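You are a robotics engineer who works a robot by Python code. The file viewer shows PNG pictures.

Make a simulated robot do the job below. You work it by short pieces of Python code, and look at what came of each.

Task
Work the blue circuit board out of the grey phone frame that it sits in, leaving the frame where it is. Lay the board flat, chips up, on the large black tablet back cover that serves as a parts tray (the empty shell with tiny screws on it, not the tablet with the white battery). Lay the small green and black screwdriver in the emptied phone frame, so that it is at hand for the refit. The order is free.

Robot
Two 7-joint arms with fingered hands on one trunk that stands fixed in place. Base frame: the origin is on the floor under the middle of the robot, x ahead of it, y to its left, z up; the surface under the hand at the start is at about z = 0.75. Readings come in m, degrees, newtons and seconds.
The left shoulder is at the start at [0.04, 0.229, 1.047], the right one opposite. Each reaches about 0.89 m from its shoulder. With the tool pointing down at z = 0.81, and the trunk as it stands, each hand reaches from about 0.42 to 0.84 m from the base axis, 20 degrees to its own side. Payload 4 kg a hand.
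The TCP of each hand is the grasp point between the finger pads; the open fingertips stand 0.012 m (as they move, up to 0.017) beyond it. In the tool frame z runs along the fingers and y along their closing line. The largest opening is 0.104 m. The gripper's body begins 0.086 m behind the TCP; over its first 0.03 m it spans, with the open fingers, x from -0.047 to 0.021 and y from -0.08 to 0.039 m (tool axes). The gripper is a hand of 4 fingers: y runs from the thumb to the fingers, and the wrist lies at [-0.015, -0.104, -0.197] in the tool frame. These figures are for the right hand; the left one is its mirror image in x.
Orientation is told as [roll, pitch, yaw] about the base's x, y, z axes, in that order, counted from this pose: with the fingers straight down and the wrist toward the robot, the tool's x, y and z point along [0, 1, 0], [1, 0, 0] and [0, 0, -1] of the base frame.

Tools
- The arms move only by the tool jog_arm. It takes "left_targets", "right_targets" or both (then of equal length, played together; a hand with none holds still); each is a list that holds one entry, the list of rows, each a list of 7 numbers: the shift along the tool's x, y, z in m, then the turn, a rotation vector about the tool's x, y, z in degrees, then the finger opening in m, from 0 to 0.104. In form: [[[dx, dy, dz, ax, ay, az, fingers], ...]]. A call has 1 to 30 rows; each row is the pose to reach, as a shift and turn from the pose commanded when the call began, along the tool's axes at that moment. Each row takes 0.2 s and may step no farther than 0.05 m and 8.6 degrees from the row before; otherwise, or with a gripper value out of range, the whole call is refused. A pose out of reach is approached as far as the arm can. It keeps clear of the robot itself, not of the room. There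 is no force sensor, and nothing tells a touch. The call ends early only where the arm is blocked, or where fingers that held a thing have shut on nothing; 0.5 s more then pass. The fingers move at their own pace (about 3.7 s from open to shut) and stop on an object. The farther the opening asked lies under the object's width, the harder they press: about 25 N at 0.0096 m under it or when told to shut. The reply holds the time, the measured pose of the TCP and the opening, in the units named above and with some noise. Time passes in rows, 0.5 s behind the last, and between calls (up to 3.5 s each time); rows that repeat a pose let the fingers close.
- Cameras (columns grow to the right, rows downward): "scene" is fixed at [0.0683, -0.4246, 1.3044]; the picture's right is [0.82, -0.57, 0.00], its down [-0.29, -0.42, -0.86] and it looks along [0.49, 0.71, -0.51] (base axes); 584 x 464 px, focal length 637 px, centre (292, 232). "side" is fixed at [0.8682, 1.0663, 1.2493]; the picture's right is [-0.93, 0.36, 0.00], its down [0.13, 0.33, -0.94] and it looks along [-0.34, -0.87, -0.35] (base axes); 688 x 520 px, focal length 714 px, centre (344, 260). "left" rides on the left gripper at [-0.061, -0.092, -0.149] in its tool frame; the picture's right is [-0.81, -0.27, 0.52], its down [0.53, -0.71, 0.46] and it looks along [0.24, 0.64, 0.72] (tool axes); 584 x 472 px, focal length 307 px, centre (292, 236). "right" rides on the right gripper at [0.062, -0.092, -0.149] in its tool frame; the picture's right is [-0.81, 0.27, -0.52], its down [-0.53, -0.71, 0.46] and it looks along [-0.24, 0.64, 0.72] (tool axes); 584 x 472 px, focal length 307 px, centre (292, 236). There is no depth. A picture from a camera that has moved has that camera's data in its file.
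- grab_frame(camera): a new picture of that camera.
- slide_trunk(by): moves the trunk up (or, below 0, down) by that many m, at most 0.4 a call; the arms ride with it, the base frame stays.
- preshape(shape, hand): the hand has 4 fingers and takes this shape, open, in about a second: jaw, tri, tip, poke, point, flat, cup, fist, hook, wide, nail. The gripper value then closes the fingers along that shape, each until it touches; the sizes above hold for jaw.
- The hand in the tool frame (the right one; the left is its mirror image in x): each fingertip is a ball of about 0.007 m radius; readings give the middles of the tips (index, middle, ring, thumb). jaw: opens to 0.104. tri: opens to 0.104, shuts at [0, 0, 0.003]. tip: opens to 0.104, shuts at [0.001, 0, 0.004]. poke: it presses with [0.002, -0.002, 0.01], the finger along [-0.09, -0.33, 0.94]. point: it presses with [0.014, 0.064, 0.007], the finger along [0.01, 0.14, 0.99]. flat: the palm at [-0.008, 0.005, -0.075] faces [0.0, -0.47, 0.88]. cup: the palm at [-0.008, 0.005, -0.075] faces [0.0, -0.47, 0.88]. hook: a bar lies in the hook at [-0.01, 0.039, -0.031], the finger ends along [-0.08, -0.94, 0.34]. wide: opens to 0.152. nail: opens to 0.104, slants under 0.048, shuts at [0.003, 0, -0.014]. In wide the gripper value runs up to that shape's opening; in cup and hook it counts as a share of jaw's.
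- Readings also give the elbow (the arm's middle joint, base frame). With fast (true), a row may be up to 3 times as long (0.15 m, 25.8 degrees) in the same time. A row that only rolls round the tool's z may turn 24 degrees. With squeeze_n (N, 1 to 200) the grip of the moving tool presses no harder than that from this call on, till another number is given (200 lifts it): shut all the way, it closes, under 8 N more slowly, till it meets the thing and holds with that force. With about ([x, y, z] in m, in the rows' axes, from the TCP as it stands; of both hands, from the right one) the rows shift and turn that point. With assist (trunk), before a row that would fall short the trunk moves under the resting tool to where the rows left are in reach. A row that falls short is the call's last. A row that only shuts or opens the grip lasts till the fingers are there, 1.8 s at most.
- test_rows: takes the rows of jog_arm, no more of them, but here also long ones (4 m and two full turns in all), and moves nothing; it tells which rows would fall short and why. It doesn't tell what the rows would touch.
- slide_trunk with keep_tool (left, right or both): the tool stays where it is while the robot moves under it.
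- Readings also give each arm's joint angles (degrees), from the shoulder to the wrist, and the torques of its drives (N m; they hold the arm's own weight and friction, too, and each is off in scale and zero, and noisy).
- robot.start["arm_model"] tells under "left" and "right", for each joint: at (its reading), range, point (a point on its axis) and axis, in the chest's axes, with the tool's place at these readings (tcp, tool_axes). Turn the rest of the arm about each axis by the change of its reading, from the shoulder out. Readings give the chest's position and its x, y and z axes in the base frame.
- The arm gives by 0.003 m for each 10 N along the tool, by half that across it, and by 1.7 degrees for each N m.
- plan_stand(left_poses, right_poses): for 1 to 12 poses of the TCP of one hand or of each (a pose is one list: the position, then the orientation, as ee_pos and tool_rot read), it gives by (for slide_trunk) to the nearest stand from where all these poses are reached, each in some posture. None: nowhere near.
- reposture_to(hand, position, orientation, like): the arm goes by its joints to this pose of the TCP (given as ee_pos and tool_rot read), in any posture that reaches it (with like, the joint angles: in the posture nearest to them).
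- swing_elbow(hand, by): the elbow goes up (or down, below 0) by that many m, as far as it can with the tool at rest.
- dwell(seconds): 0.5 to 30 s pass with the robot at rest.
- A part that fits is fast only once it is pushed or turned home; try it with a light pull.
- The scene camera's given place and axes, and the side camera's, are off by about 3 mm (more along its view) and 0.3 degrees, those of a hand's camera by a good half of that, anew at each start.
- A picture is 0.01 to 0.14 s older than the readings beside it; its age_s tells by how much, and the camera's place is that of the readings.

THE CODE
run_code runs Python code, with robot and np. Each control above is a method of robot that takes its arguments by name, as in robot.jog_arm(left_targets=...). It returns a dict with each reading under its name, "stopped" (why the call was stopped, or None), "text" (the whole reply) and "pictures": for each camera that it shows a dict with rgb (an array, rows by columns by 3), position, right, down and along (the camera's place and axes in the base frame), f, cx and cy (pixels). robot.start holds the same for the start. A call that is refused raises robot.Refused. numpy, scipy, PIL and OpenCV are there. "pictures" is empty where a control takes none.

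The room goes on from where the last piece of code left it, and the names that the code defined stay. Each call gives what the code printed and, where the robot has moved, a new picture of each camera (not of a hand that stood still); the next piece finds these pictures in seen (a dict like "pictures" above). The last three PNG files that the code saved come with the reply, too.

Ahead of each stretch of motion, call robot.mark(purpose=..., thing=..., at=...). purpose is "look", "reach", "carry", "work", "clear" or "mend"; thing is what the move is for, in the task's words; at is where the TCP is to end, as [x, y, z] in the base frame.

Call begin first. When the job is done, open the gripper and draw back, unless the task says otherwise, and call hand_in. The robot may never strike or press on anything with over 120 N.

Request:
begin()

```text
The code runs in /workdir/runs/start0.
clock: 0.0
left_ee_pos: [0.5405, 0.3592, 1.0253]
left_tool_rot: [0.1, 0.2, 0.1]
left_finger_gap: 0.1037
left_shape: jaw
left_fingertips: [[-0.0065, 0.0581, 0.0034], [0.0109, 0.0589, 0.0037], [0.0282, 0.0598, 0.0004], [-0.0008, -0.0591, 0.0017]]
left_joint angles: [64.5, 47.3, -16.4, 106.4, 55.9, -114.2, 25.2]
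left_joint torques: [16.5, 4.33, 5.3, 0.97, 0.06, 0.8, 0.09]
left_elbow: [0.2676, 0.4733, 0.9697]
right_ee_pos: [0.5566, -0.1661, 1.0108]
right_tool_rot: [-0.1, -0.1, 0.0]
right_finger_gap: 0.1038
right_shape: jaw
right_fingertips: [[0.0056, 0.0579, 0.003], [-0.0106, 0.0585, 0.0039], [-0.0274, 0.0584, 0.0005], [0.0, -0.059, 0.0025]]
right_joint angles: [74.6, 29.3, -37.8, 109.1, 49.2, -116.7, 48.0]
right_joint torques: [19.78, 0.1, 5.82, 0.37, -0.42, 0.3, 0.17]
right_elbow: [0.3431, -0.3819, 0.9889]
trunk travel left (down, up): [-0.252, 0.255]
chest position: [0.0146, 0.0004, 1.0466]
chest axes: [[0.9999, -0.0002, -0.0137], [0.0002, 1.0, 0.0], [0.0137, 0.0, 0.9999]]
at 0 s; pictures: scene, right, left, side
```

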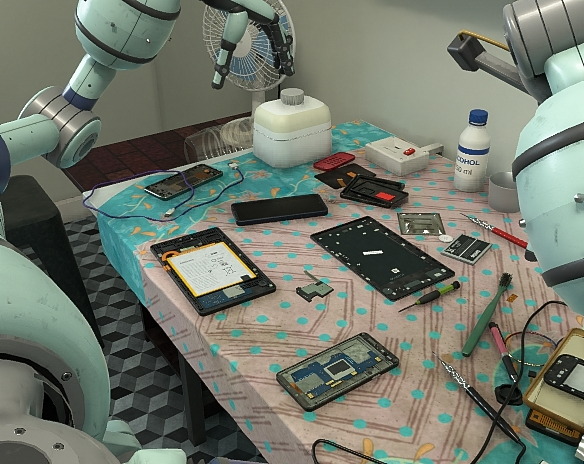

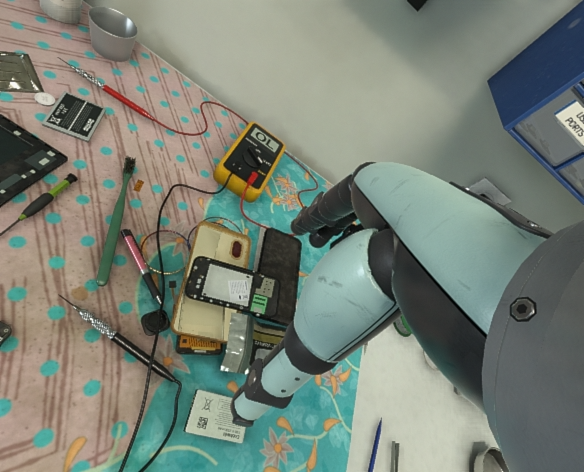

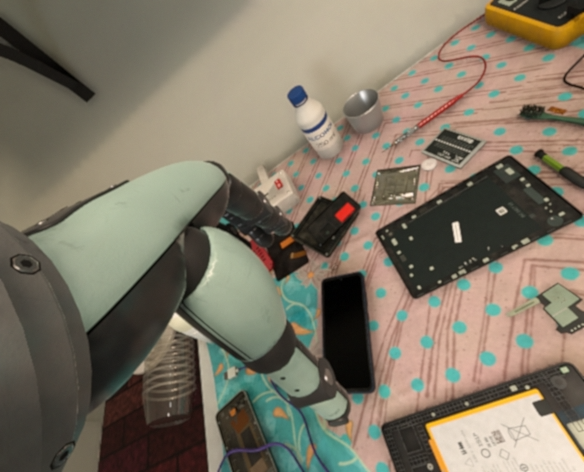

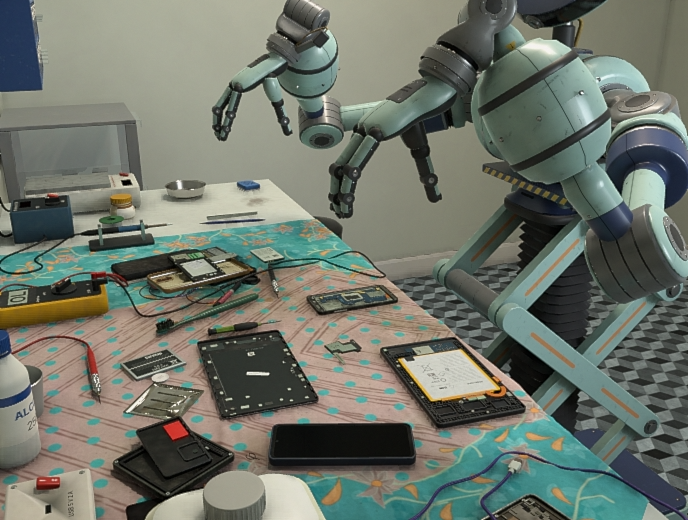

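```python
import numpy as np, cv2
from PIL import Image
S=robot.start
print(S.keys())
P=S['pictures']
for k,v in P.items():
    print(k,{a:(b if a!='rgb' else b.shape) for a,b in v.items()})
print(S['arm_model'])
def crop(p,x0,y0,x1,y1,s,name):
    im=Image.fromarray(p['rgb'][y0:y1,x0:x1]).resize(((x1-x0)*s,(y1-y0)*s),Image.BICUBIC); im.save(name)
crop(P['scene'],260,310,420,430,7,'a.png')
crop(P['side'],290,270,420,330,8,'b.png')
crop(P['scene'],290,200,500,330,5,'c.png')
```

```text
dict_keys(['stopped', 'text', 'clock', 'left_ee_pos', 'left_tool_rot', 'left_finger_gap', 'left_shape', 'left_fingertips', 'left_joint angles', 'left_joint torques', 'left_elbow', 'right_ee_pos', 'right_tool_rot', 'right_finger_gap', 'right_shape', 'right_fingertips', 'right_joint angles', 'right_joint torques', 'right_elbow', 'trunk travel left (down, up)', 'chest position', 'chest axes', 'pictures', 'arm_model'])
scene {'position': array([ 0.0683, -0.4246,  1.3044]), 'right': array([ 0.825 , -0.5651,  0.    ]), 'down': array([-0.2884, -0.421 , -0.86  ]), 'along': array([ 0.486 ,  0.7095, -0.5103]), 'f': 637.4, 'cx': 292.0, 'cy': 232.0, 'age_s': 0.031, 'rgb': (464, 584, 3)}
right {'position': array([ 0.4639, -0.1039,  1.1618]), 'right': array([ 0.275 , -0.8086,  0.52  ]), 'down': array([-0.7129, -0.5344, -0.4541]), 'along': array([ 0.6451, -0.2458, -0.7234]), 'f': 306.7, 'cx': 292.0, 'cy': 236.0, 'age_s': 0.028, 'rgb': (472, 584, 3)}
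left {'position': array([0.4489, 0.2967, 1.1756]), 'right': array([-0.2752, -0.8089, -0.5197]), 'down': array([-0.7133,  0.5341, -0.4537]), 'along': array([ 0.6445,  0.2458, -0.7239]), 'f': 306.7, 'cx': 292.0, 'cy': 236.0, 'age_s': 0.045, 'rgb': (472, 584, 3)}
side {'position': array([0.8682, 1.0663, 1.2493]), 'right': array([-0.9313,  0.3641,  0.    ]), 'down': array([ 0.1282,  0.3278, -0.936 ]), 'along': array([-0.3408, -0.8718, -0.3519]), 'f': 714.3, 'cx': 344.0, 'cy': 260.0, 'age_s': 0.027, 'rgb': (520, 688, 3)}
{'left': {'at': [64.51, 47.34, -16.37, 106.38, 55.86, -114.16, 25.19], 'range': [[-66.0, 170.0], [-23.0, 147.0], [-147.0, 147.0], [2.0, 144.0], [-164.0, 164.0], [-115.0, 115.0], [-172.0, 172.0]], 'point': [[0.0257, 0.1579, 0.0007], [0.0257, 0.2289, 0.0007], [0.0893, 0.3049, -0.0286], [0.2557, 0.4764, -0.073], [0.3183, 0.4568, 0.0096], [0.4023, 0.373, 0.1883], [0.4365, 0.3732, 0.1453]], 'axis': [[0.0, -1.0, 0.0], [0.4179, 0.0, 0.9085], [-0.6156, -0.7354, 0.2832], [0.5233, -0.6501, -0.5509], [-0.3917, 0.3906, -0.833], [-0.3327, -0.9043, -0.2675], [-0.6224, -0.0026, 0.7827]], 'slides': [False, False, False, False, False, False, False], 'tcp': [0.5119, 0.3587, -0.0062], 'tool_axes': [[-0.0005, 1.0, 0.0029], [0.9997, 0.0004, 0.026], [0.026, 0.0029, -0.9997]]}, 'right': {'at': [74.58, 29.35, -37.79, 109.11, 49.16, -116.72, 47.99], 'range': [[-66.0, 170.0], [-23.0, 147.0], [-147.0, 147.0], [2.0, 144.0], [-164.0, 164.0], [-115.0, 115.0], [-172.0, 172.0]], 'point': [[0.0257, -0.1579, 0.0007], [0.0257, -0.2289, 0.0007], [0.1129, -0.2796, -0.0221], [0.3312, -0.3815, -0.0542], [0.3792, -0.3231, 0.0193], [0.4193, -0.1805, 0.1744], [0.4536, -0.1806, 0.1314]], 'axis': [[0.0, -1.0, 0.0], [-0.2526, 0.0, -0.9676], [0.8434, -0.4901, -0.2202], [-0.2199, -0.6888, 0.6908], [0.1872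, 0.6652, 0.7229], [0.5805, -0.6685, 0.4649], [0.6236, -0.002, -0.7817]], 'slides': [False, False, False, False, False, False, False], 'tcp': [0.5292, -0.1659, -0.02], 'tool_axes': [[0.0005, 1.0, -0.0022], [0.9996, -0.0005, 0.0276], [0.0276, -0.0022, -0.9996]]}}
at 0 s; pictures: a.png, b.png, c.png
```

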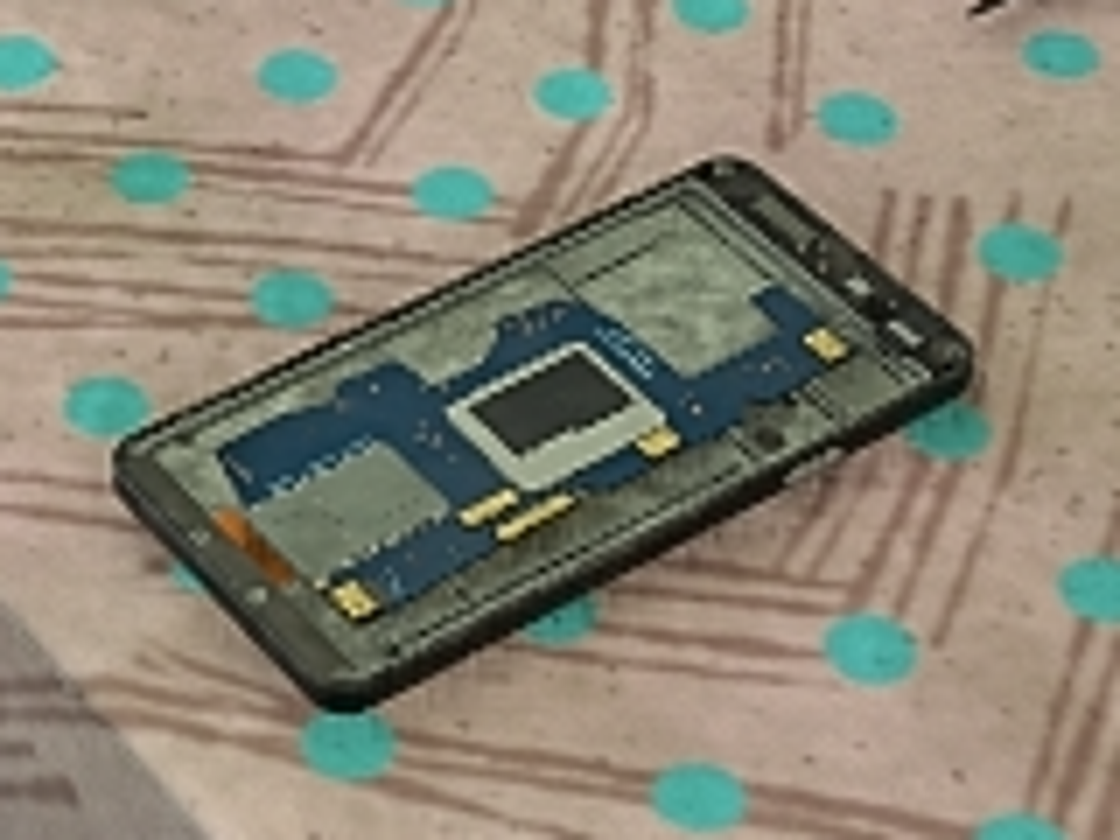

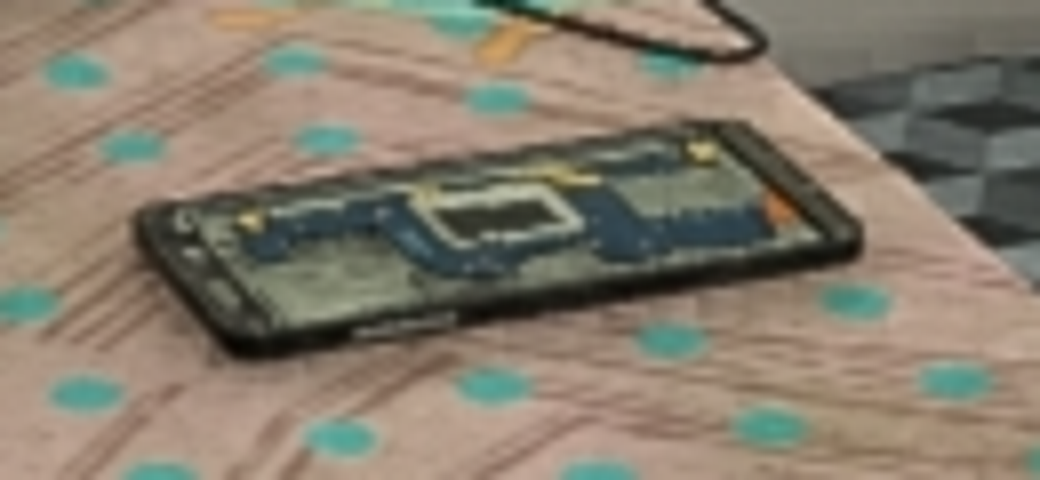

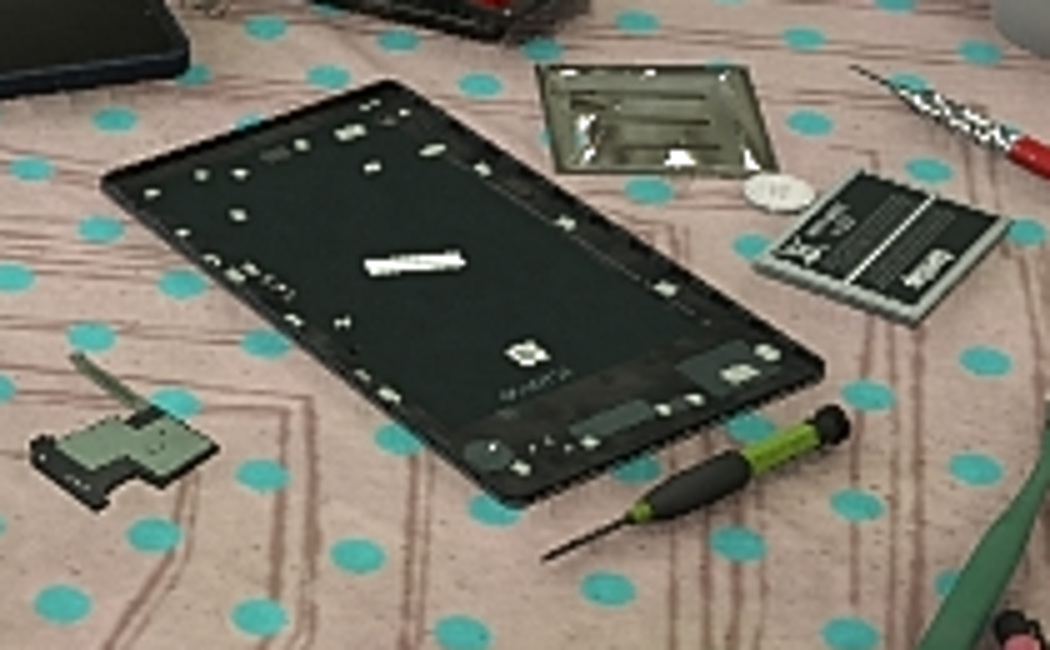

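```python
def ray(p,u,v):
    d=p['along']+p['right']*(u-p['cx'])/p['f']+p['down']*(v-p['cy'])/p['f']
    return np.array(p['position']),d/np.linalg.norm(d)
def onz(p,u,v,z):
    o,d=ray(p,u,v); return o+d*(z-o[2])/d[2]
def proj(p,X):
    X=np.asarray(X,float); q=X-p['position']
    w=q@p['along']
    return np.stack([p['cx']+p['f']*(q@p['right'])/w,p['cy']+p['f']*(q@p['down'])/w],-1)
def tri(obs):
    A=np.zeros((3,3));b=np.zeros(3);R=[]
    for p,u,v in obs:
        o,d=ray(p,u,v);M=np.eye(3)-np.outer(d,d);A+=M;b+=M@o;R.append((o,M))
    X=np.linalg.solve(A,b)
    return X,[float(np.linalg.norm(M@(X-o))) for o,M in R]
def ortho(p,xc,yc,hx,hy,z,res,name=None,grid=0.01):
    # image: up = +x, right = -y
    n=int(2*hx/res);m=int(2*hy/res)
    xs=xc+hx-(np.arange(n)+.5)*res; ys=yc+hy-(np.arange(m)+.5)*res
    X,Y=np.meshgrid(xs,ys,indexing='ij')
    uv=proj(p,np.stack([X,Y,np.full_like(X,z)],-1)).astype(np.float32)
    im=cv2.remap(p['rgb'],uv[...,0]-.5,uv[...,1]-.5,cv2.INTER_CUBIC)
    im=np.ascontiguousarray(im)
    if grid:
        for x in np.arange(np.ceil((xc-hx)/grid)*grid,xc+hx,grid):
            r=int((xc+hx-x)/res); cv2.line(im,(0,r),(10,r),(255,255,0),1); cv2.putText(im,'%.2f'%x,(12,r+4),0,0.35,(255,255,0),1)
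            for y in np.arange(np.ceil((yc-hy)/grid)*grid,yc+hy,grid):
                c=int((yc+hy-y)/res); cv2.circle(im,(c,r),1,(255,0,0),-1)
        for y in np.arange(np.ceil((yc-hy)/grid)*grid,yc+hy,grid):
            c=int((yc+hy-y)/res); cv2.line(im,(c,0),(c,10),(255,255,0),1); cv2.putText(im,'%.2f'%y,(c-14,22),0,0.35,(255,255,0),1)
    if name: Image.fromarray(im).save(name)
    return im
np.set_printoptions(precision=4,suppress=True)
sc=P['scene'];sd=P['side']
A=lambda x,y:(sc,260+x/7,310+y/7)
B=lambda x,y:(sd,290+x/8,270+y/8)
for n,a,b in [('gold far',(826,345),(250,219)),('gold near',(353,598),(703,150)),('orange',(250,545),(778,207)),('chip',(550,400),(495,215)),('gold mid',(658,440),(425,196)),
  ('dot',(698,800),(497,100)),('dot2',(293,298),(671,341)),('dot3',(452,192),(493,386)),('dot4',(105,405),(852,302))]:
    print(n,*tri([A(*a),B(*b)]))
ortho(sc,0.45,0.04,0.09,0.07,0.756,0.0002,'a.png')
ortho(sd,0.45,0.04,0.09,0.07,0.756,0.0002,'b.png')
ortho(sc,0.58,0.12,0.25,0.25,0.752,0.0005,'c.png',0.05)
```

```text
gold far [0.4978 0.0125 0.7616] [5.555893313543857e-06, 5.555893313652632e-06]
gold near [0.3922 0.0109 0.7607] [0.0004013791292609832, 0.0004013791292609412]
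orange [0.3865 0.035  0.7562] [0.0016969888821961848, 0.0016969888821963069]
chip [0.4484 0.0292 0.7615] [8.861676091632918e-05, 8.861676091629557e-05]
gold mid [0.458  0.0116 0.7605] [0.000505016583782287, 0.0005050165837822372]
dot [ 0.4164 -0.0501  0.7529] [0.0005317305934765694, 0.0005317305934766875]
dot2 [0.4318 0.0844 0.753 ] [0.0004043033218691021, 0.0004043033218690141]
dot3 [0.474  0.0916 0.7531] [0.00013618296452956314, 0.00013618296452977844]
dot4 [0.3883 0.0803 0.7528] [8.562982832854488e-05, 8.562982832855678e-05]
at 0 s; pictures: a.png, b.png, c.png
```

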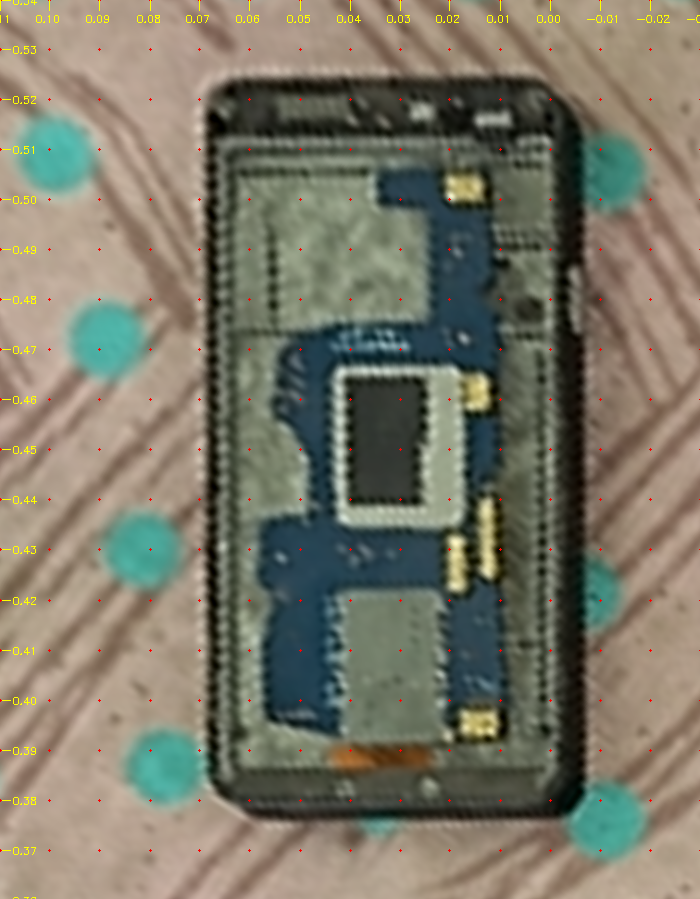

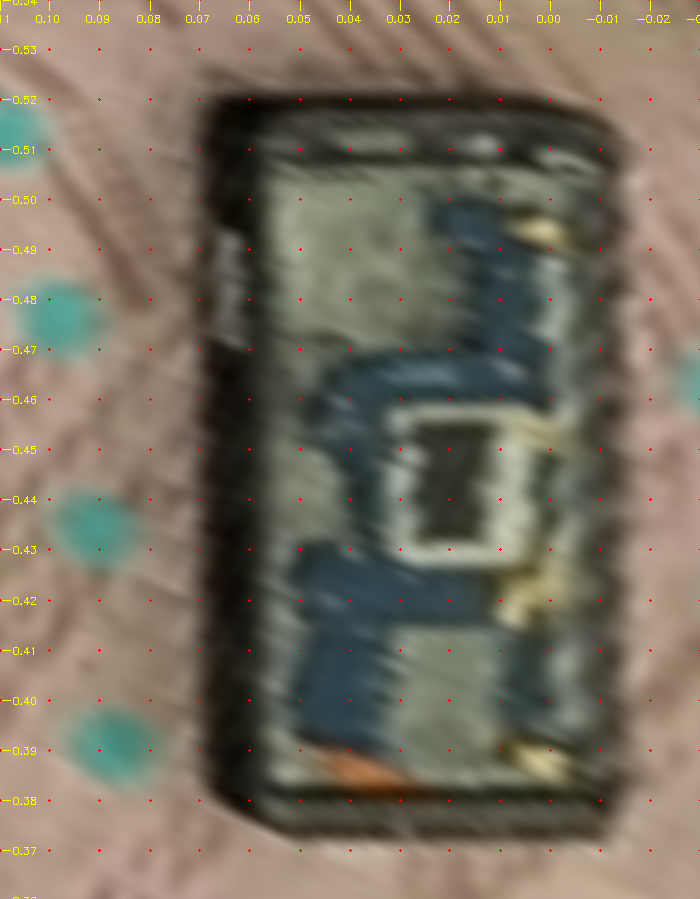

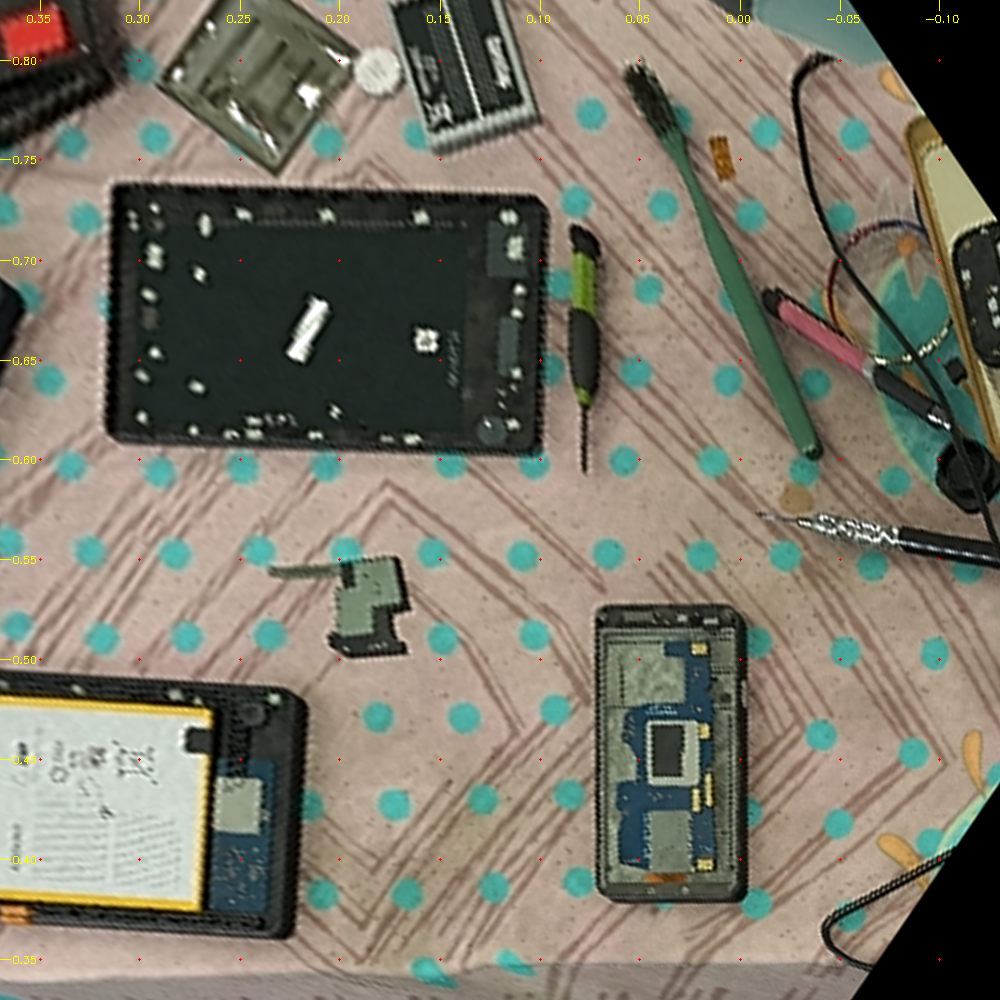

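```python
def avg(cam,n=8):
    ims=[];ps=[]
    for i in range(n):
        r=robot.grab_frame(camera=cam); p=r['pictures'][cam]; ims.append(p['rgb'].astype(float)); ps.append(p)
    q=dict(ps[-1]); q['rgb']=np.clip(np.mean(ims,0)+.5,0,255).astype(np.uint8)
    for k in ['position','right','down','along']:
        q[k]=np.mean([p[k] for p in ps],0)
    q['sd']=np.std(ims,0).mean(); q['psd']=np.std([p['position'] for p in ps],0)
    return q
r=robot.grab_frame(camera='scene'); print(r.keys(), r['text'])
P0={c:avg(c,8) for c in ['scene','side','left','right']}
for c in P0: print(c,P0[c]['sd'],P0[c]['psd'],P0[c]['position'])
crop(P0['scene'],268,325,408,420,8,'a.png')
crop(P0['side'],300,278,405,322,10,'b.png')
ims=[ortho(P0[c],0.58,0.10,0.25,0.25,0.752,0.001,None,0.05) for c in P0]
Image.fromarray(np.vstack([np.hstack(ims[:2]),np.hstack(ims[2:])])).save('c.png')
```

```text
dict_keys(['stopped', 'text', 'taken', 'pictures']) taken
scene 0.688674800305448 [0. 0. 0.] [ 0.0683 -0.4246  1.3044]
side 0.6901288640113877 [0. 0. 0.] [0.8682 1.0663 1.2493]
left 2.057518688954591 [0. 0. 0.] [0.4489 0.2967 1.1756]
right 4.172897370323122 [0. 0. 0.] [ 0.4639 -0.1039  1.1618]
at 0 s; pictures: a.png, b.png, c.png
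```

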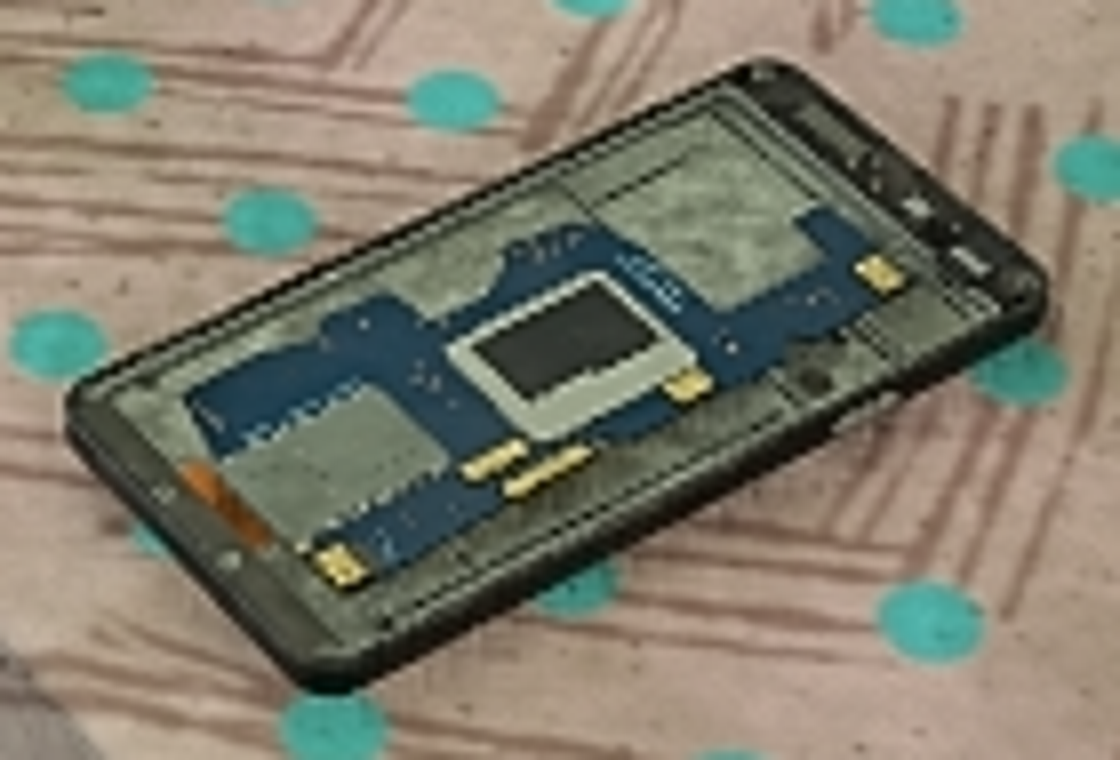

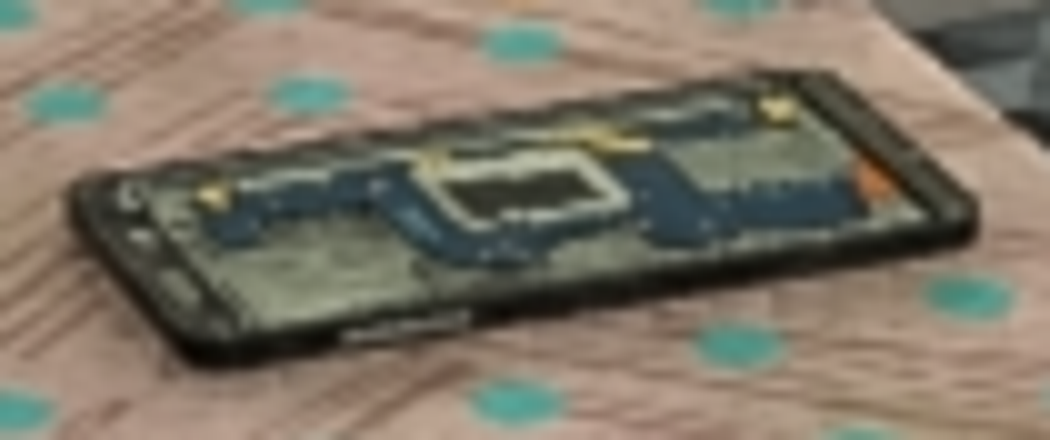

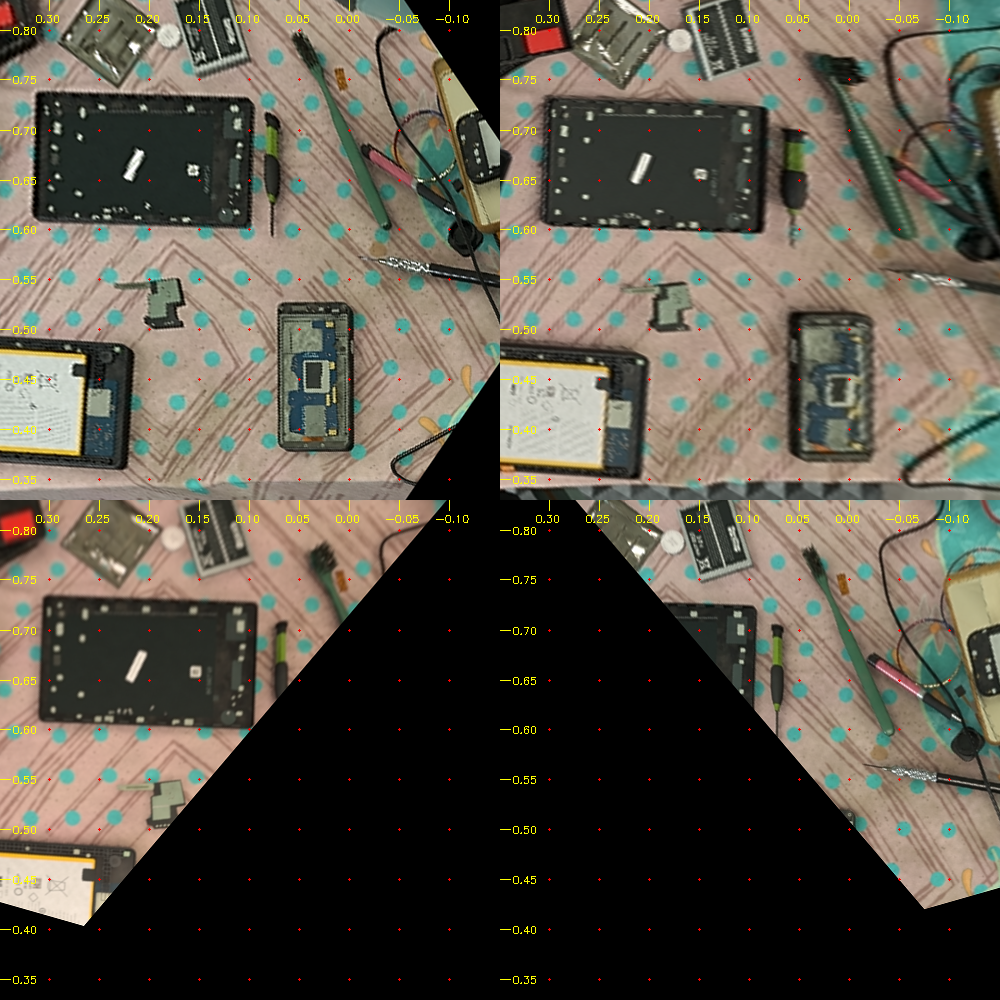

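```python
from scipy import ndimage as ndi
from scipy.optimize import least_squares
from scipy.spatial.transform import Rotation as Rot
def dots(p,z=0.751):
    im=cv2.GaussianBlur(p['rgb'].astype(np.float32),(0,0),0.6)
    s=(im[...,1]-im[...,0])/(im[...,1]+im[...,0]+20)
    m=(s>0.10)&(im[...,1]>70)
    L,n=ndi.label(m); out=[]
    for i,sl in enumerate(ndi.find_objects(L)):
        vv,uu=np.nonzero(L[sl]==i+1); vv=vv+sl[0].start; uu=uu+sl[1].start
        if len(vv)<10 or uu.min()==0 or vv.min()==0 or uu.max()==m.shape[1]-1 or vv.max()==m.shape[0]-1: continue
        d=p['along'][None]+p['right'][None]*((uu+.5-p['cx'])/p['f'])[:,None]+p['down'][None]*((vv+.5-p['cy'])/p['f'])[:,None]
        if (d[:,2]>-0.05).any(): continue
        X=p['position']+d*((z-p['position'][2])/d[:,2])[:,None]
        ev=np.sqrt(np.maximum(np.linalg.eigvalsh(np.cov(X[:,:2].T)),0))*2
        if ev[0]<0.0058 or ev[1]>0.0095 or ev[1]/ev[0]>1.22: continue
        c=X.mean(0)
        if not(0.35<c[0]<0.9 and -0.15<c[1]<0.45): continue
        out.append((uu.mean()+.5,vv.mean()+.5,c[0],c[1],ev[0],ev[1]))
    return np.array(out)
def corr(p,x):
    # x: 3 shift in camera axes, 3 rotvec in camera axes
    R=np.stack([p['right'],p['down'],p['along']],1)
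    U,_,Vt=np.linalg.svd(R);R=U@Vt
    q=dict(p); q['position']=p['position']+R@x[:3]
    R2=R@Rot.from_rotvec(x[3:6]).as_matrix()
    q['right'],q['down'],q['along']=R2.T
    return q
CN=['scene','side','left','right']
def bundle(views,verbose=True):
    # views: list of (cam, picture)
    pts=[];obs=[]
    for vi,(c,p) in enumerate(views):
        D=dots(corr(p,CAL[c]),ZT)
        for d in D:
            j=None
            if pts:
                dd=np.linalg.norm(np.array(pts)-d[2:4],axis=1)
                if dd.min()<0.011: j=int(dd.argmin())
            if j is None: pts.append(d[2:4]); j=len(pts)-1
            obs.append((vi,j,d[0],d[1]))
    obs=np.array(obs); cnt=np.bincount(obs[:,1].astype(int))
    keep=np.nonzero(cnt>=2)[0]; mp={j:i for i,j in enumerate(keep)}
    obs=np.array([(o[0],mp[int(o[1])],o[2],o[3]) for o in obs if int(o[1]) in mp]); pts=np.array(pts)[keep]
    nv=len(views)
    sig=np.array([[.003,.003,.005]+[np.radians(.3)]*3]*2+[[.0017,.0017,.0025]+[np.radians(.17)]*3]*2)
    sv=np.array([[1e-5]*6 if c in('scene','side') else [.0004]*3+[np.radians(.1)]*3 for c,p in views])
    def unpack(x): return x[:24].reshape(4,6)*sig, x[24:24+6*nv].reshape(nv,6)*sv, x[24+6*nv], x[25+6*nv:].reshape(-1,2)
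    def f(x):
        cal,dv,z,pp=unpack(x); r=[x[:24+6*nv]]
        for vi,(c,p) in enumerate(views):
            o=obs[obs[:,0]==vi]; q=corr(p,cal[CN.index(c)]+dv[vi])
            X=np.c_[pp[o[:,1].astype(int)],np.full(len(o),z)]
            r.append(((proj(q,X)-o[:,2:])/0.3).ravel())
        return np.concatenate(r)
    s=least_squares(f,np.r_[np.zeros(24+6*nv),ZT,pts.ravel()],loss='soft_l1',f_scale=2,x_scale='jac')
    cal,dv,z,pp=unpack(s.x)
    C=np.linalg.inv(s.jac.T@s.jac)
    if verbose:
        print('n',[int((obs[:,0]==vi).sum()) for vi in range(nv)],'rms px',0.3*np.sqrt(np.mean(s.fun[24+6*nv:]**2)),'z',z,'+-',np.sqrt(np.diag(C))[24+6*nv:27+6*nv])
        for i,c in enumerate(CN): print(c,cal[i,:3],np.degrees(cal[i,3:]))
    return {c:cal[i] for i,c in enumerate(CN)},z,pp,[corr(p,cal[CN.index(c)]+dv[vi]) for vi,(c,p) in enumerate(views)]
CAL={c:np.zeros(6) for c in CN}; ZT=0.752
VIEWS=[(c,P0[c]) for c in CN]
CAL,ZT,DOTS,Q=bundle(VIEWS)
sc,sd=Q[0],Q[1]
A=lambda x,y:(sc,268+x/8,325+y/8)
B=lambda x,y:(sd,300+x/10,278+y/10)
for n,a,b in [('gold far',(880,273),(213,194)),('gold near',(339,564),(779,108)),('chip',(565,335),(518,188)),('gold mid',(688,384),(430,162)),('speck',(364,323),(707,223)),('speck2',(731,347),(380,186)),('white on rim',(918,205),(143,237)),('white on rim2',(972,261),(131,192))]:
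    print(n,*tri([A(*a),B(*b)]))
```

```text
n [52, 44, 34, 29] rms px 0.12565440296093622 z 0.7513095104580425 +- [0.0019 0.0021 0.0017]
scene [0.0006 0.0019 0.0003] [ 0.1014 -0.0124  0.2254]
side [0.0011 0.0005 0.0009] [-0.0691 -0.0961  0.0211]
left [ 0.      0.0002 -0.0007] [ 0.0627 -0.05    0.0243]
right [ 0.0003 -0.0009  0.    ] [0.079  0.0868 0.1406]
gold far [0.4988 0.0134 0.7598] [0.00029860570163040505, 0.0002986057016304035]
gold near [0.3931 0.0118 0.7588] [0.00014527700227323816, 0.00014527700227317533]
chip [0.4496 0.0302 0.76  ] [0.00033826284895259484, 0.0003382628489526562]
gold mid [0.4588 0.0119 0.7589] [0.00012387517475361708, 0.00012387517475374456]
speck [0.4252 0.0516 0.7587] [0.0010651523996860045, 0.0010651523996860262]
speck2 [0.4698 0.0155 0.7578] [0.0002973560092249977, 0.0002973560092250327]
white on rim [0.515  0.0231 0.7586] [3.35311269250217e-05, 3.3531126924901776e-05]
white on rim2 [0.5119 0.0072 0.76  ] [0.000152193049459855, 0.00015219304946008784]
at 0 s; pictures: none, as the robot has not moved
```

```python
ortho(sc,0.45,0.03,0.085,0.05,0.758,0.00016,'a.png')
ortho(sd,0.45,0.03,0.085,0.05,0.758,0.00016,'b.png')
ims=[ortho(q,0.65,0.07,0.08,0.04,0.757,0.00025,None,0.01) for q in Q]
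Image.fromarray(np.hstack(ims)).save('c.png')
```

```text
at 0 s; pictures: a.png, b.png, c.png
```

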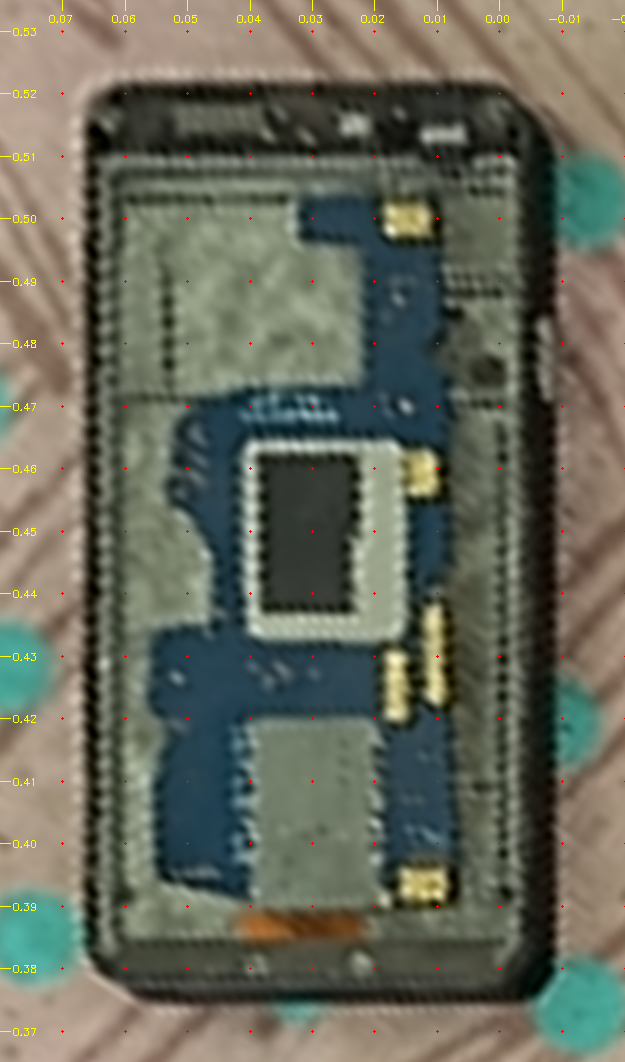

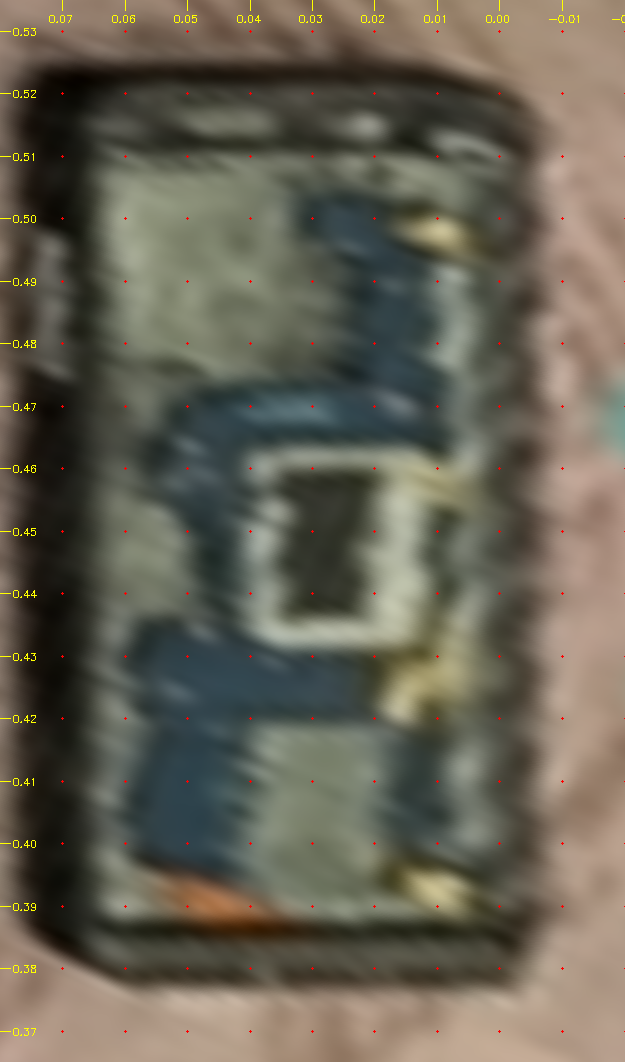

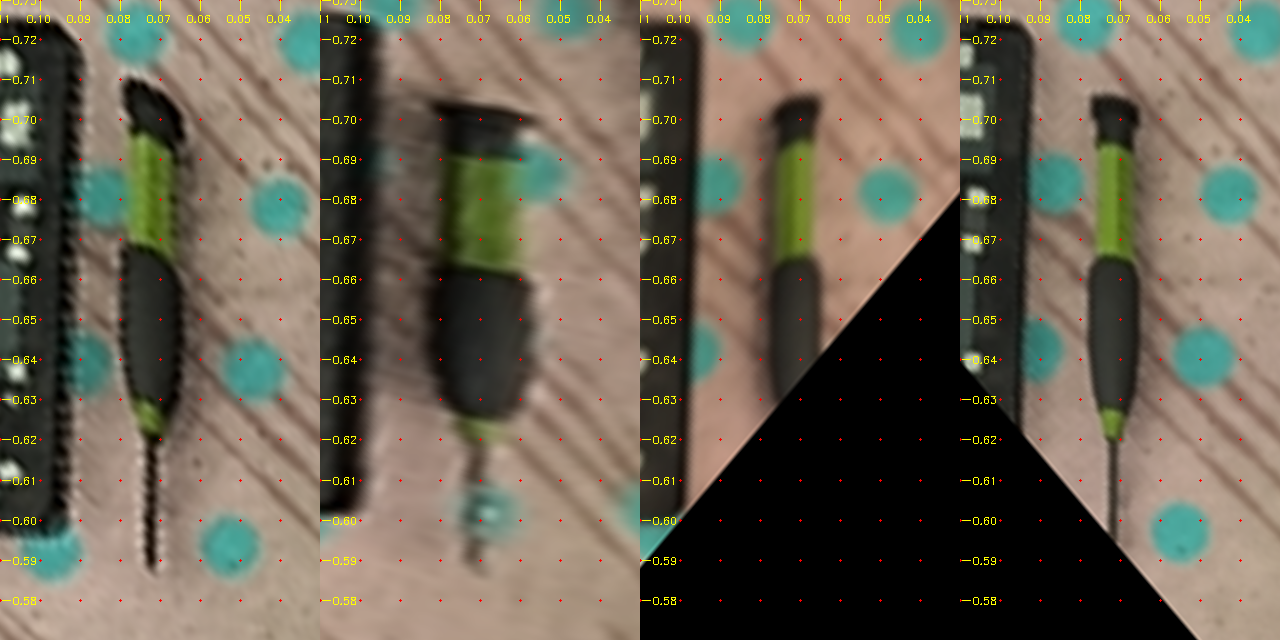

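```python
from scipy.spatial.transform import Slerp
R0=np.array([[0,1,0],[1,0,0],[0,0,-1.]]).T
def RM(rpy): return Rot.from_euler('xyz',rpy,degrees=True).as_matrix()@R0
def RPY(R): return Rot.from_matrix(R@R0.T).as_euler('xyz',degrees=True)
CMD={h:[np.array(S[h+'_ee_pos']),RM(S[h+'_tool_rot']),0.104] for h in('left','right')}
def row(h,p,R,g):
    p0,Rc,_=CMD[h]
    return [float(v) for v in np.r_[Rc.T@(np.array(p)-p0),np.degrees(Rot.from_matrix(Rc.T@R).as_rotvec()),g]]
def test(h,poses):
    rows=[row(h,p[:3],RM(p[3:6]),0.048) for p in poses]
    r=robot.test_rows(**{h+'_targets':[rows]}); print(r['text'])
test('left',[[0.49,0.2,0.93,0,0,-45],[0.445,0.028,0.82,0,0,-90],[0.445,0.028,0.745,0,0,-90],[0.445,0.028,0.80,0,0,-90],[0.668,0.2,0.80,0,0,0],[0.668,0.2,0.745,0,0,0],[0.668,0.2,0.80,0,0,0],[0.655,0.071,0.80,0,0,-90],[0.655,0.071,0.742,0,0,-90]])
test('right',[[0.6,-0.05,0.93,0,0,45],[0.655,0.071,0.80,0,0,90],[0.655,0.071,0.742,0,0,90],[0.655,0.071,0.80,0,0,90],[0.455,0.03,0.8,0,0,90],[0.455,0.03,0.745,0,0,90]])
print(robot.plan_stand(left_poses=[[0.445,0.028,0.745,0,0,-90],[0.668,0.2,0.745,0,0,0],[0.655,0.071,0.742,0,0,-90]])['text'])
print(robot.plan_stand(right_poses=[[0.655,0.071,0.742,0,0,90],[0.455,0.03,0.745,0,0,90]])['text'])
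```

```text
every row is in reach
left fingertips at the last pose, as now bent (base frame): [[0.647, 0.013, 0.74], [0.664, 0.012, 0.739], [0.681, 0.011, 0.743], [0.653, 0.13, 0.741]]
right hand would fall short: row 3 (row 3: the arm is stretched; short by 0.017 m and 0.0 degrees; another posture of the arm reaches the last pose; with assist the robot looks for a place from which the rows are in reach)
right fingertips at the last pose, as now bent (base frame): [[0.448, 0.088, 0.743], [0.465, 0.089, 0.742], [0.482, 0.089, 0.746], [0.454, -0.029, 0.745]]
by: None
by: None
at 0 s; pictures: scene, side
```

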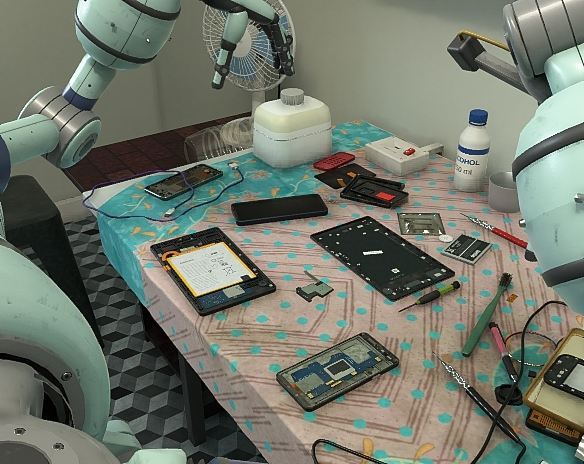

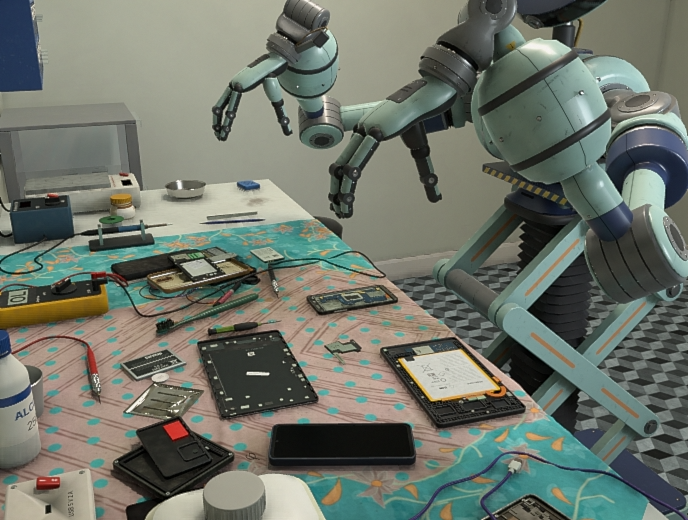

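```python
from scipy.interpolate import PchipInterpolator
LAST={}
def send(h,poses,**kw):
    # poses: list of (p,R,g)
    rows=[row(h,*q) for q in poses]
    r=robot.jog_arm(**{h+'_targets':[rows]},**kw)
    if r['stopped']:
        print('STOPPED',r['stopped']); CMD[h]=[np.array(r[h+'_ee_pos']),RM(r[h+'_tool_rot']),poses[-1][2]]
    else: CMD[h]=[np.array(poses[-1][0],float),poses[-1][1],poses[-1][2]]
    LAST['r']=r
    return r
def path(h,wps,step=0.04,ang=7.5,nmin=1,ease=True):
    # wps: list of (p, rpy, g); a smooth curve through them
    p0,Rc,g0=CMD[h]
    K=np.array([np.r_[p0,RPY(Rc),g0]]+[np.r_[p,o,g] for p,o,g in wps],float)
    d=np.maximum(np.linalg.norm(np.diff(K[:,:3],axis=0),axis=1)/step,np.linalg.norm(np.diff(K[:,3:6],axis=0),axis=1)/ang)+1e-6
    t=np.r_[0,np.cumsum(d)]; f=PchipInterpolator(t,K)
    n=max(nmin,int(np.ceil(t[-1])))
    while True:
        w=np.ones(n)
        if ease and n>=4: w[0]=w[-1]=0.45; w[1]=w[-2]=0.85
        s=np.r_[0,np.cumsum(w)]/w.sum()*t[-1]; X=f(s)
        Rs=[RM(x[3:6]) for x in X]
        if np.linalg.norm(np.diff(X[:,:3],axis=0),axis=1).max()<=step*1.05 and max(np.degrees(Rot.from_matrix(a.T@b).magnitude()) for a,b in zip(Rs,Rs[1:]))<=ang*1.05: break
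        n+=1
    return [(x[:3],R,float(np.clip(x[6],0,0.104))) for x,R in zip(X[1:],Rs[1:])]
def show(r,h='left'):
    p=np.array(r[h+'_ee_pos']);R=RM(r[h+'_tool_rot']);T=np.array(r[h+'_fingertips'])
    print('t',r['clock'],'pos',p,'rot',r[h+'_tool_rot'],'gap',r[h+'_finger_gap'],'cmd',CMD[h][0])
    print(' tips tool',T.tolist()); print(' tips base',np.round(p+T@R.T,4).tolist())
    print(' q',r[h+'_joint angles'],'tau',r[h+'_joint torques'],'elbow',r[h+'_elbow'],'chest',r['chest position'])
robot.mark(purpose='reach',thing='blue circuit board',at=[0.444,0.028,0.75])
r=robot.preshape(shape='nail',hand='left'); show(r)
ps=path('left',[([0.465,0.10,0.89],[0,0,-68],0.058),([0.444,0.028,0.80],[0,0,-90],0.048)])
print(len(ps))
r=send('left',ps); show(r); print(r['text'])
```

```text
t 0.9 pos [0.5406 0.3593 1.0252] rot [0.1, 0.2, 0.1] gap 0.1033 cmd [0.5405 0.3592 1.0253]
 tips tool [[0.0005, 0.0584, 0.0033], [0.0091, -0.0043, -0.0423], [0.0253, -0.0079, -0.0525], [-0.0008, -0.0591, 0.0017]]
 tips base [[0.599, 0.3599, 1.0217], [0.5364, 0.3683, 1.0675], [0.5328, 0.3845, 1.0778], [0.4815, 0.3584, 1.0237]]
 q [64.6, 47.3, -16.4, 106.3, 55.8, -114.2, 25.2] tau [16.94, 4.14, 5.87, 0.78, 0.06, 0.72, 0.16] elbow [0.2686, 0.4781, 0.9732] chest [0.0146, 0.0004, 1.0466]
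13
t 4.0 pos [0.4439 0.0272 0.7988] rot [0.2, 0.1, -90.1] gap 0.0468 cmd [0.444 0.028 0.8  ]
 tips tool [[-0.0012, 0.0289, -0.0134], [0.0088, -0.0035, -0.0481], [0.0251, -0.0062, -0.0566], [0.0009, -0.0311, -0.0103]]
 tips base [[0.4426, -0.0017, 0.8121], [0.4525, 0.0306, 0.8469], [0.4688, 0.0333, 0.8555], [0.4448, 0.0583, 0.8092]]
 q [51.2, 29.1, -48.9, 112.4, 77.7, -83.9, -23.4] tau [17.71, 0.89, 7.1, 2.49, 0.63, 0.75, 0.03] elbow [0.2938, 0.376, 0.8655] chest [0.0145, 0.0005, 1.0463]
clock: 4.0
left_ee_pos: [0.4439, 0.0272, 0.7988]
left_tool_rot: [0.2, 0.1, -90.1]
left_finger_gap: 0.0468
left_shape: nail
left_fingertips: [[-0.0012, 0.0289, -0.0134], [0.0088, -0.0035, -0.0481], [0.0251, -0.0062, -0.0566], [0.0009, -0.0311, -0.0103]]
left_joint angles: [51.2, 29.1, -48.9, 112.4, 77.7, -83.9, -23.4]
left_joint torques: [17.71, 0.89, 7.1, 2.49, 0.63, 0.75, 0.03]
left_elbow: [0.2938, 0.376, 0.8655]
right_ee_pos: [0.5563, -0.1663, 1.0106]
right_tool_rot: [-0.2, -0.1, 0.0]
right_finger_gap: 0.1038
right_shape: jaw
right_fingertips: [[0.0056, 0.0579, 0.003], [-0.0106, 0.0585, 0.0039], [-0.0274, 0.0584, 0.0005], [0.0, -0.059, 0.0025]]
right_joint angles: [74.6, 29.4, -37.8, 109.1, 49.2, -116.8, 48.0]
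right_joint torques: [20.09, 0.45, 5.51, 1.45, -0.41, 0.3, 0.11]
right_elbow: [0.3431, -0.3819, 0.9889]
left joints allow a turn about the tool's z of: [160.0, -90.0]
trunk travel left (down, up): [-0.252, 0.255]
chest position: [0.0145, 0.0005, 1.0463]
chest axes: [[0.9999, -0.0001, -0.0135], [0.0001, 1.0, -0.0001], [0.0135, 0.0001, 0.9999]]
at 4 s; pictures: scene, left, side
```

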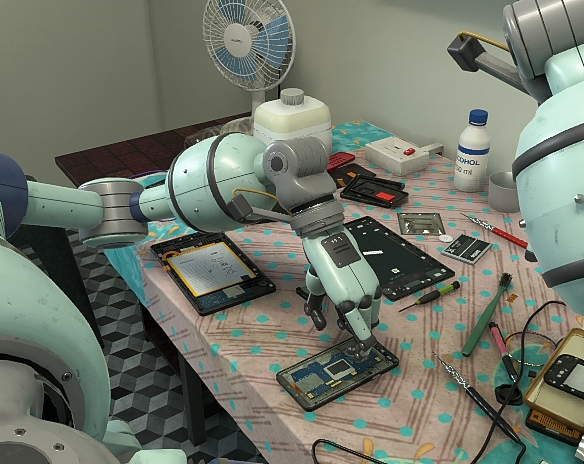

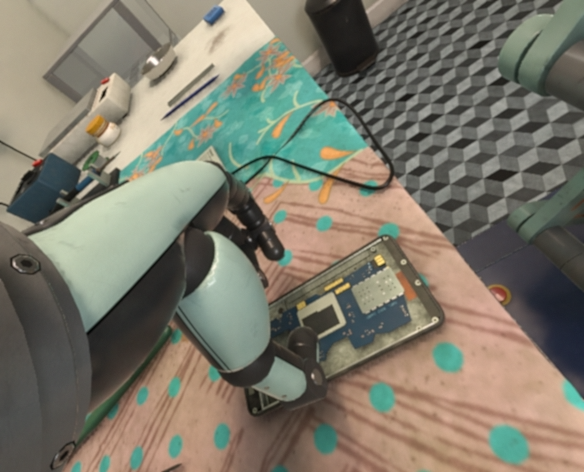

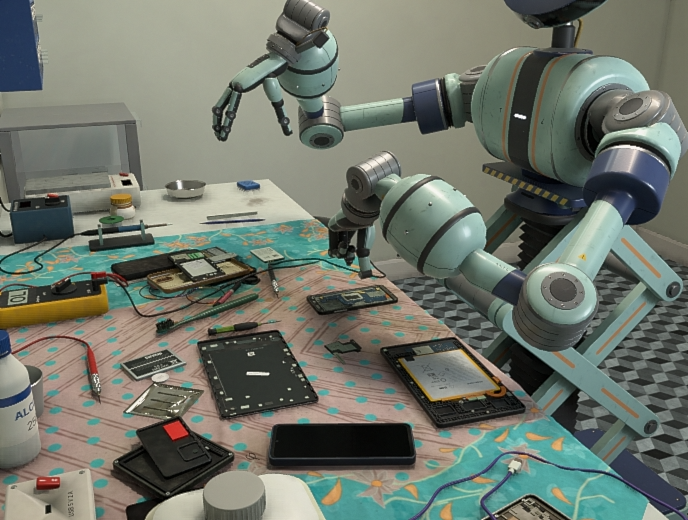

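```python
P1={c:avg(c,8) for c in ['scene','side','left']}
R1=LAST['r']
VIEWS.append(('left',P1['left']))
CAL,ZT,DOTS,Q=bundle(VIEWS)
sc,sd=Q[0],Q[1]; l1=Q[-1]
crop(P1['left'],230,200,460,430,5,'a.png')
ortho(l1,0.45,0.03,0.085,0.05,0.7575,0.00016,'b.png')
a=Image.fromarray(P1['scene']['rgb'][270:380,290:400]).resize((770,770),Image.BICUBIC)
b=Image.fromarray(P1['side']['rgb'][215:292,315:392]).resize((770,770),Image.BICUBIC)
Image.fromarray(np.hstack([a,b])).save('c.png')
```

```text
n [55, 43, 34, 29, 11] rms px 0.12414540576508229 z 0.7503069440540538 +- [0.0017 0.0016 0.0012]
scene [0.0007 0.0017 0.0005] [0.0867 0.023  0.244 ]
side [-0.      0.0013 -0.0015] [-0.0855 -0.0866  0.0344]
left [-0.0008 -0.0004  0.0003] [ 0.0529 -0.0852 -0.0084]
right [-0.     -0.0015  0.0008] [0.0803 0.1199 0.16  ]
at 4 s; pictures: a.png, b.png, c.png
```

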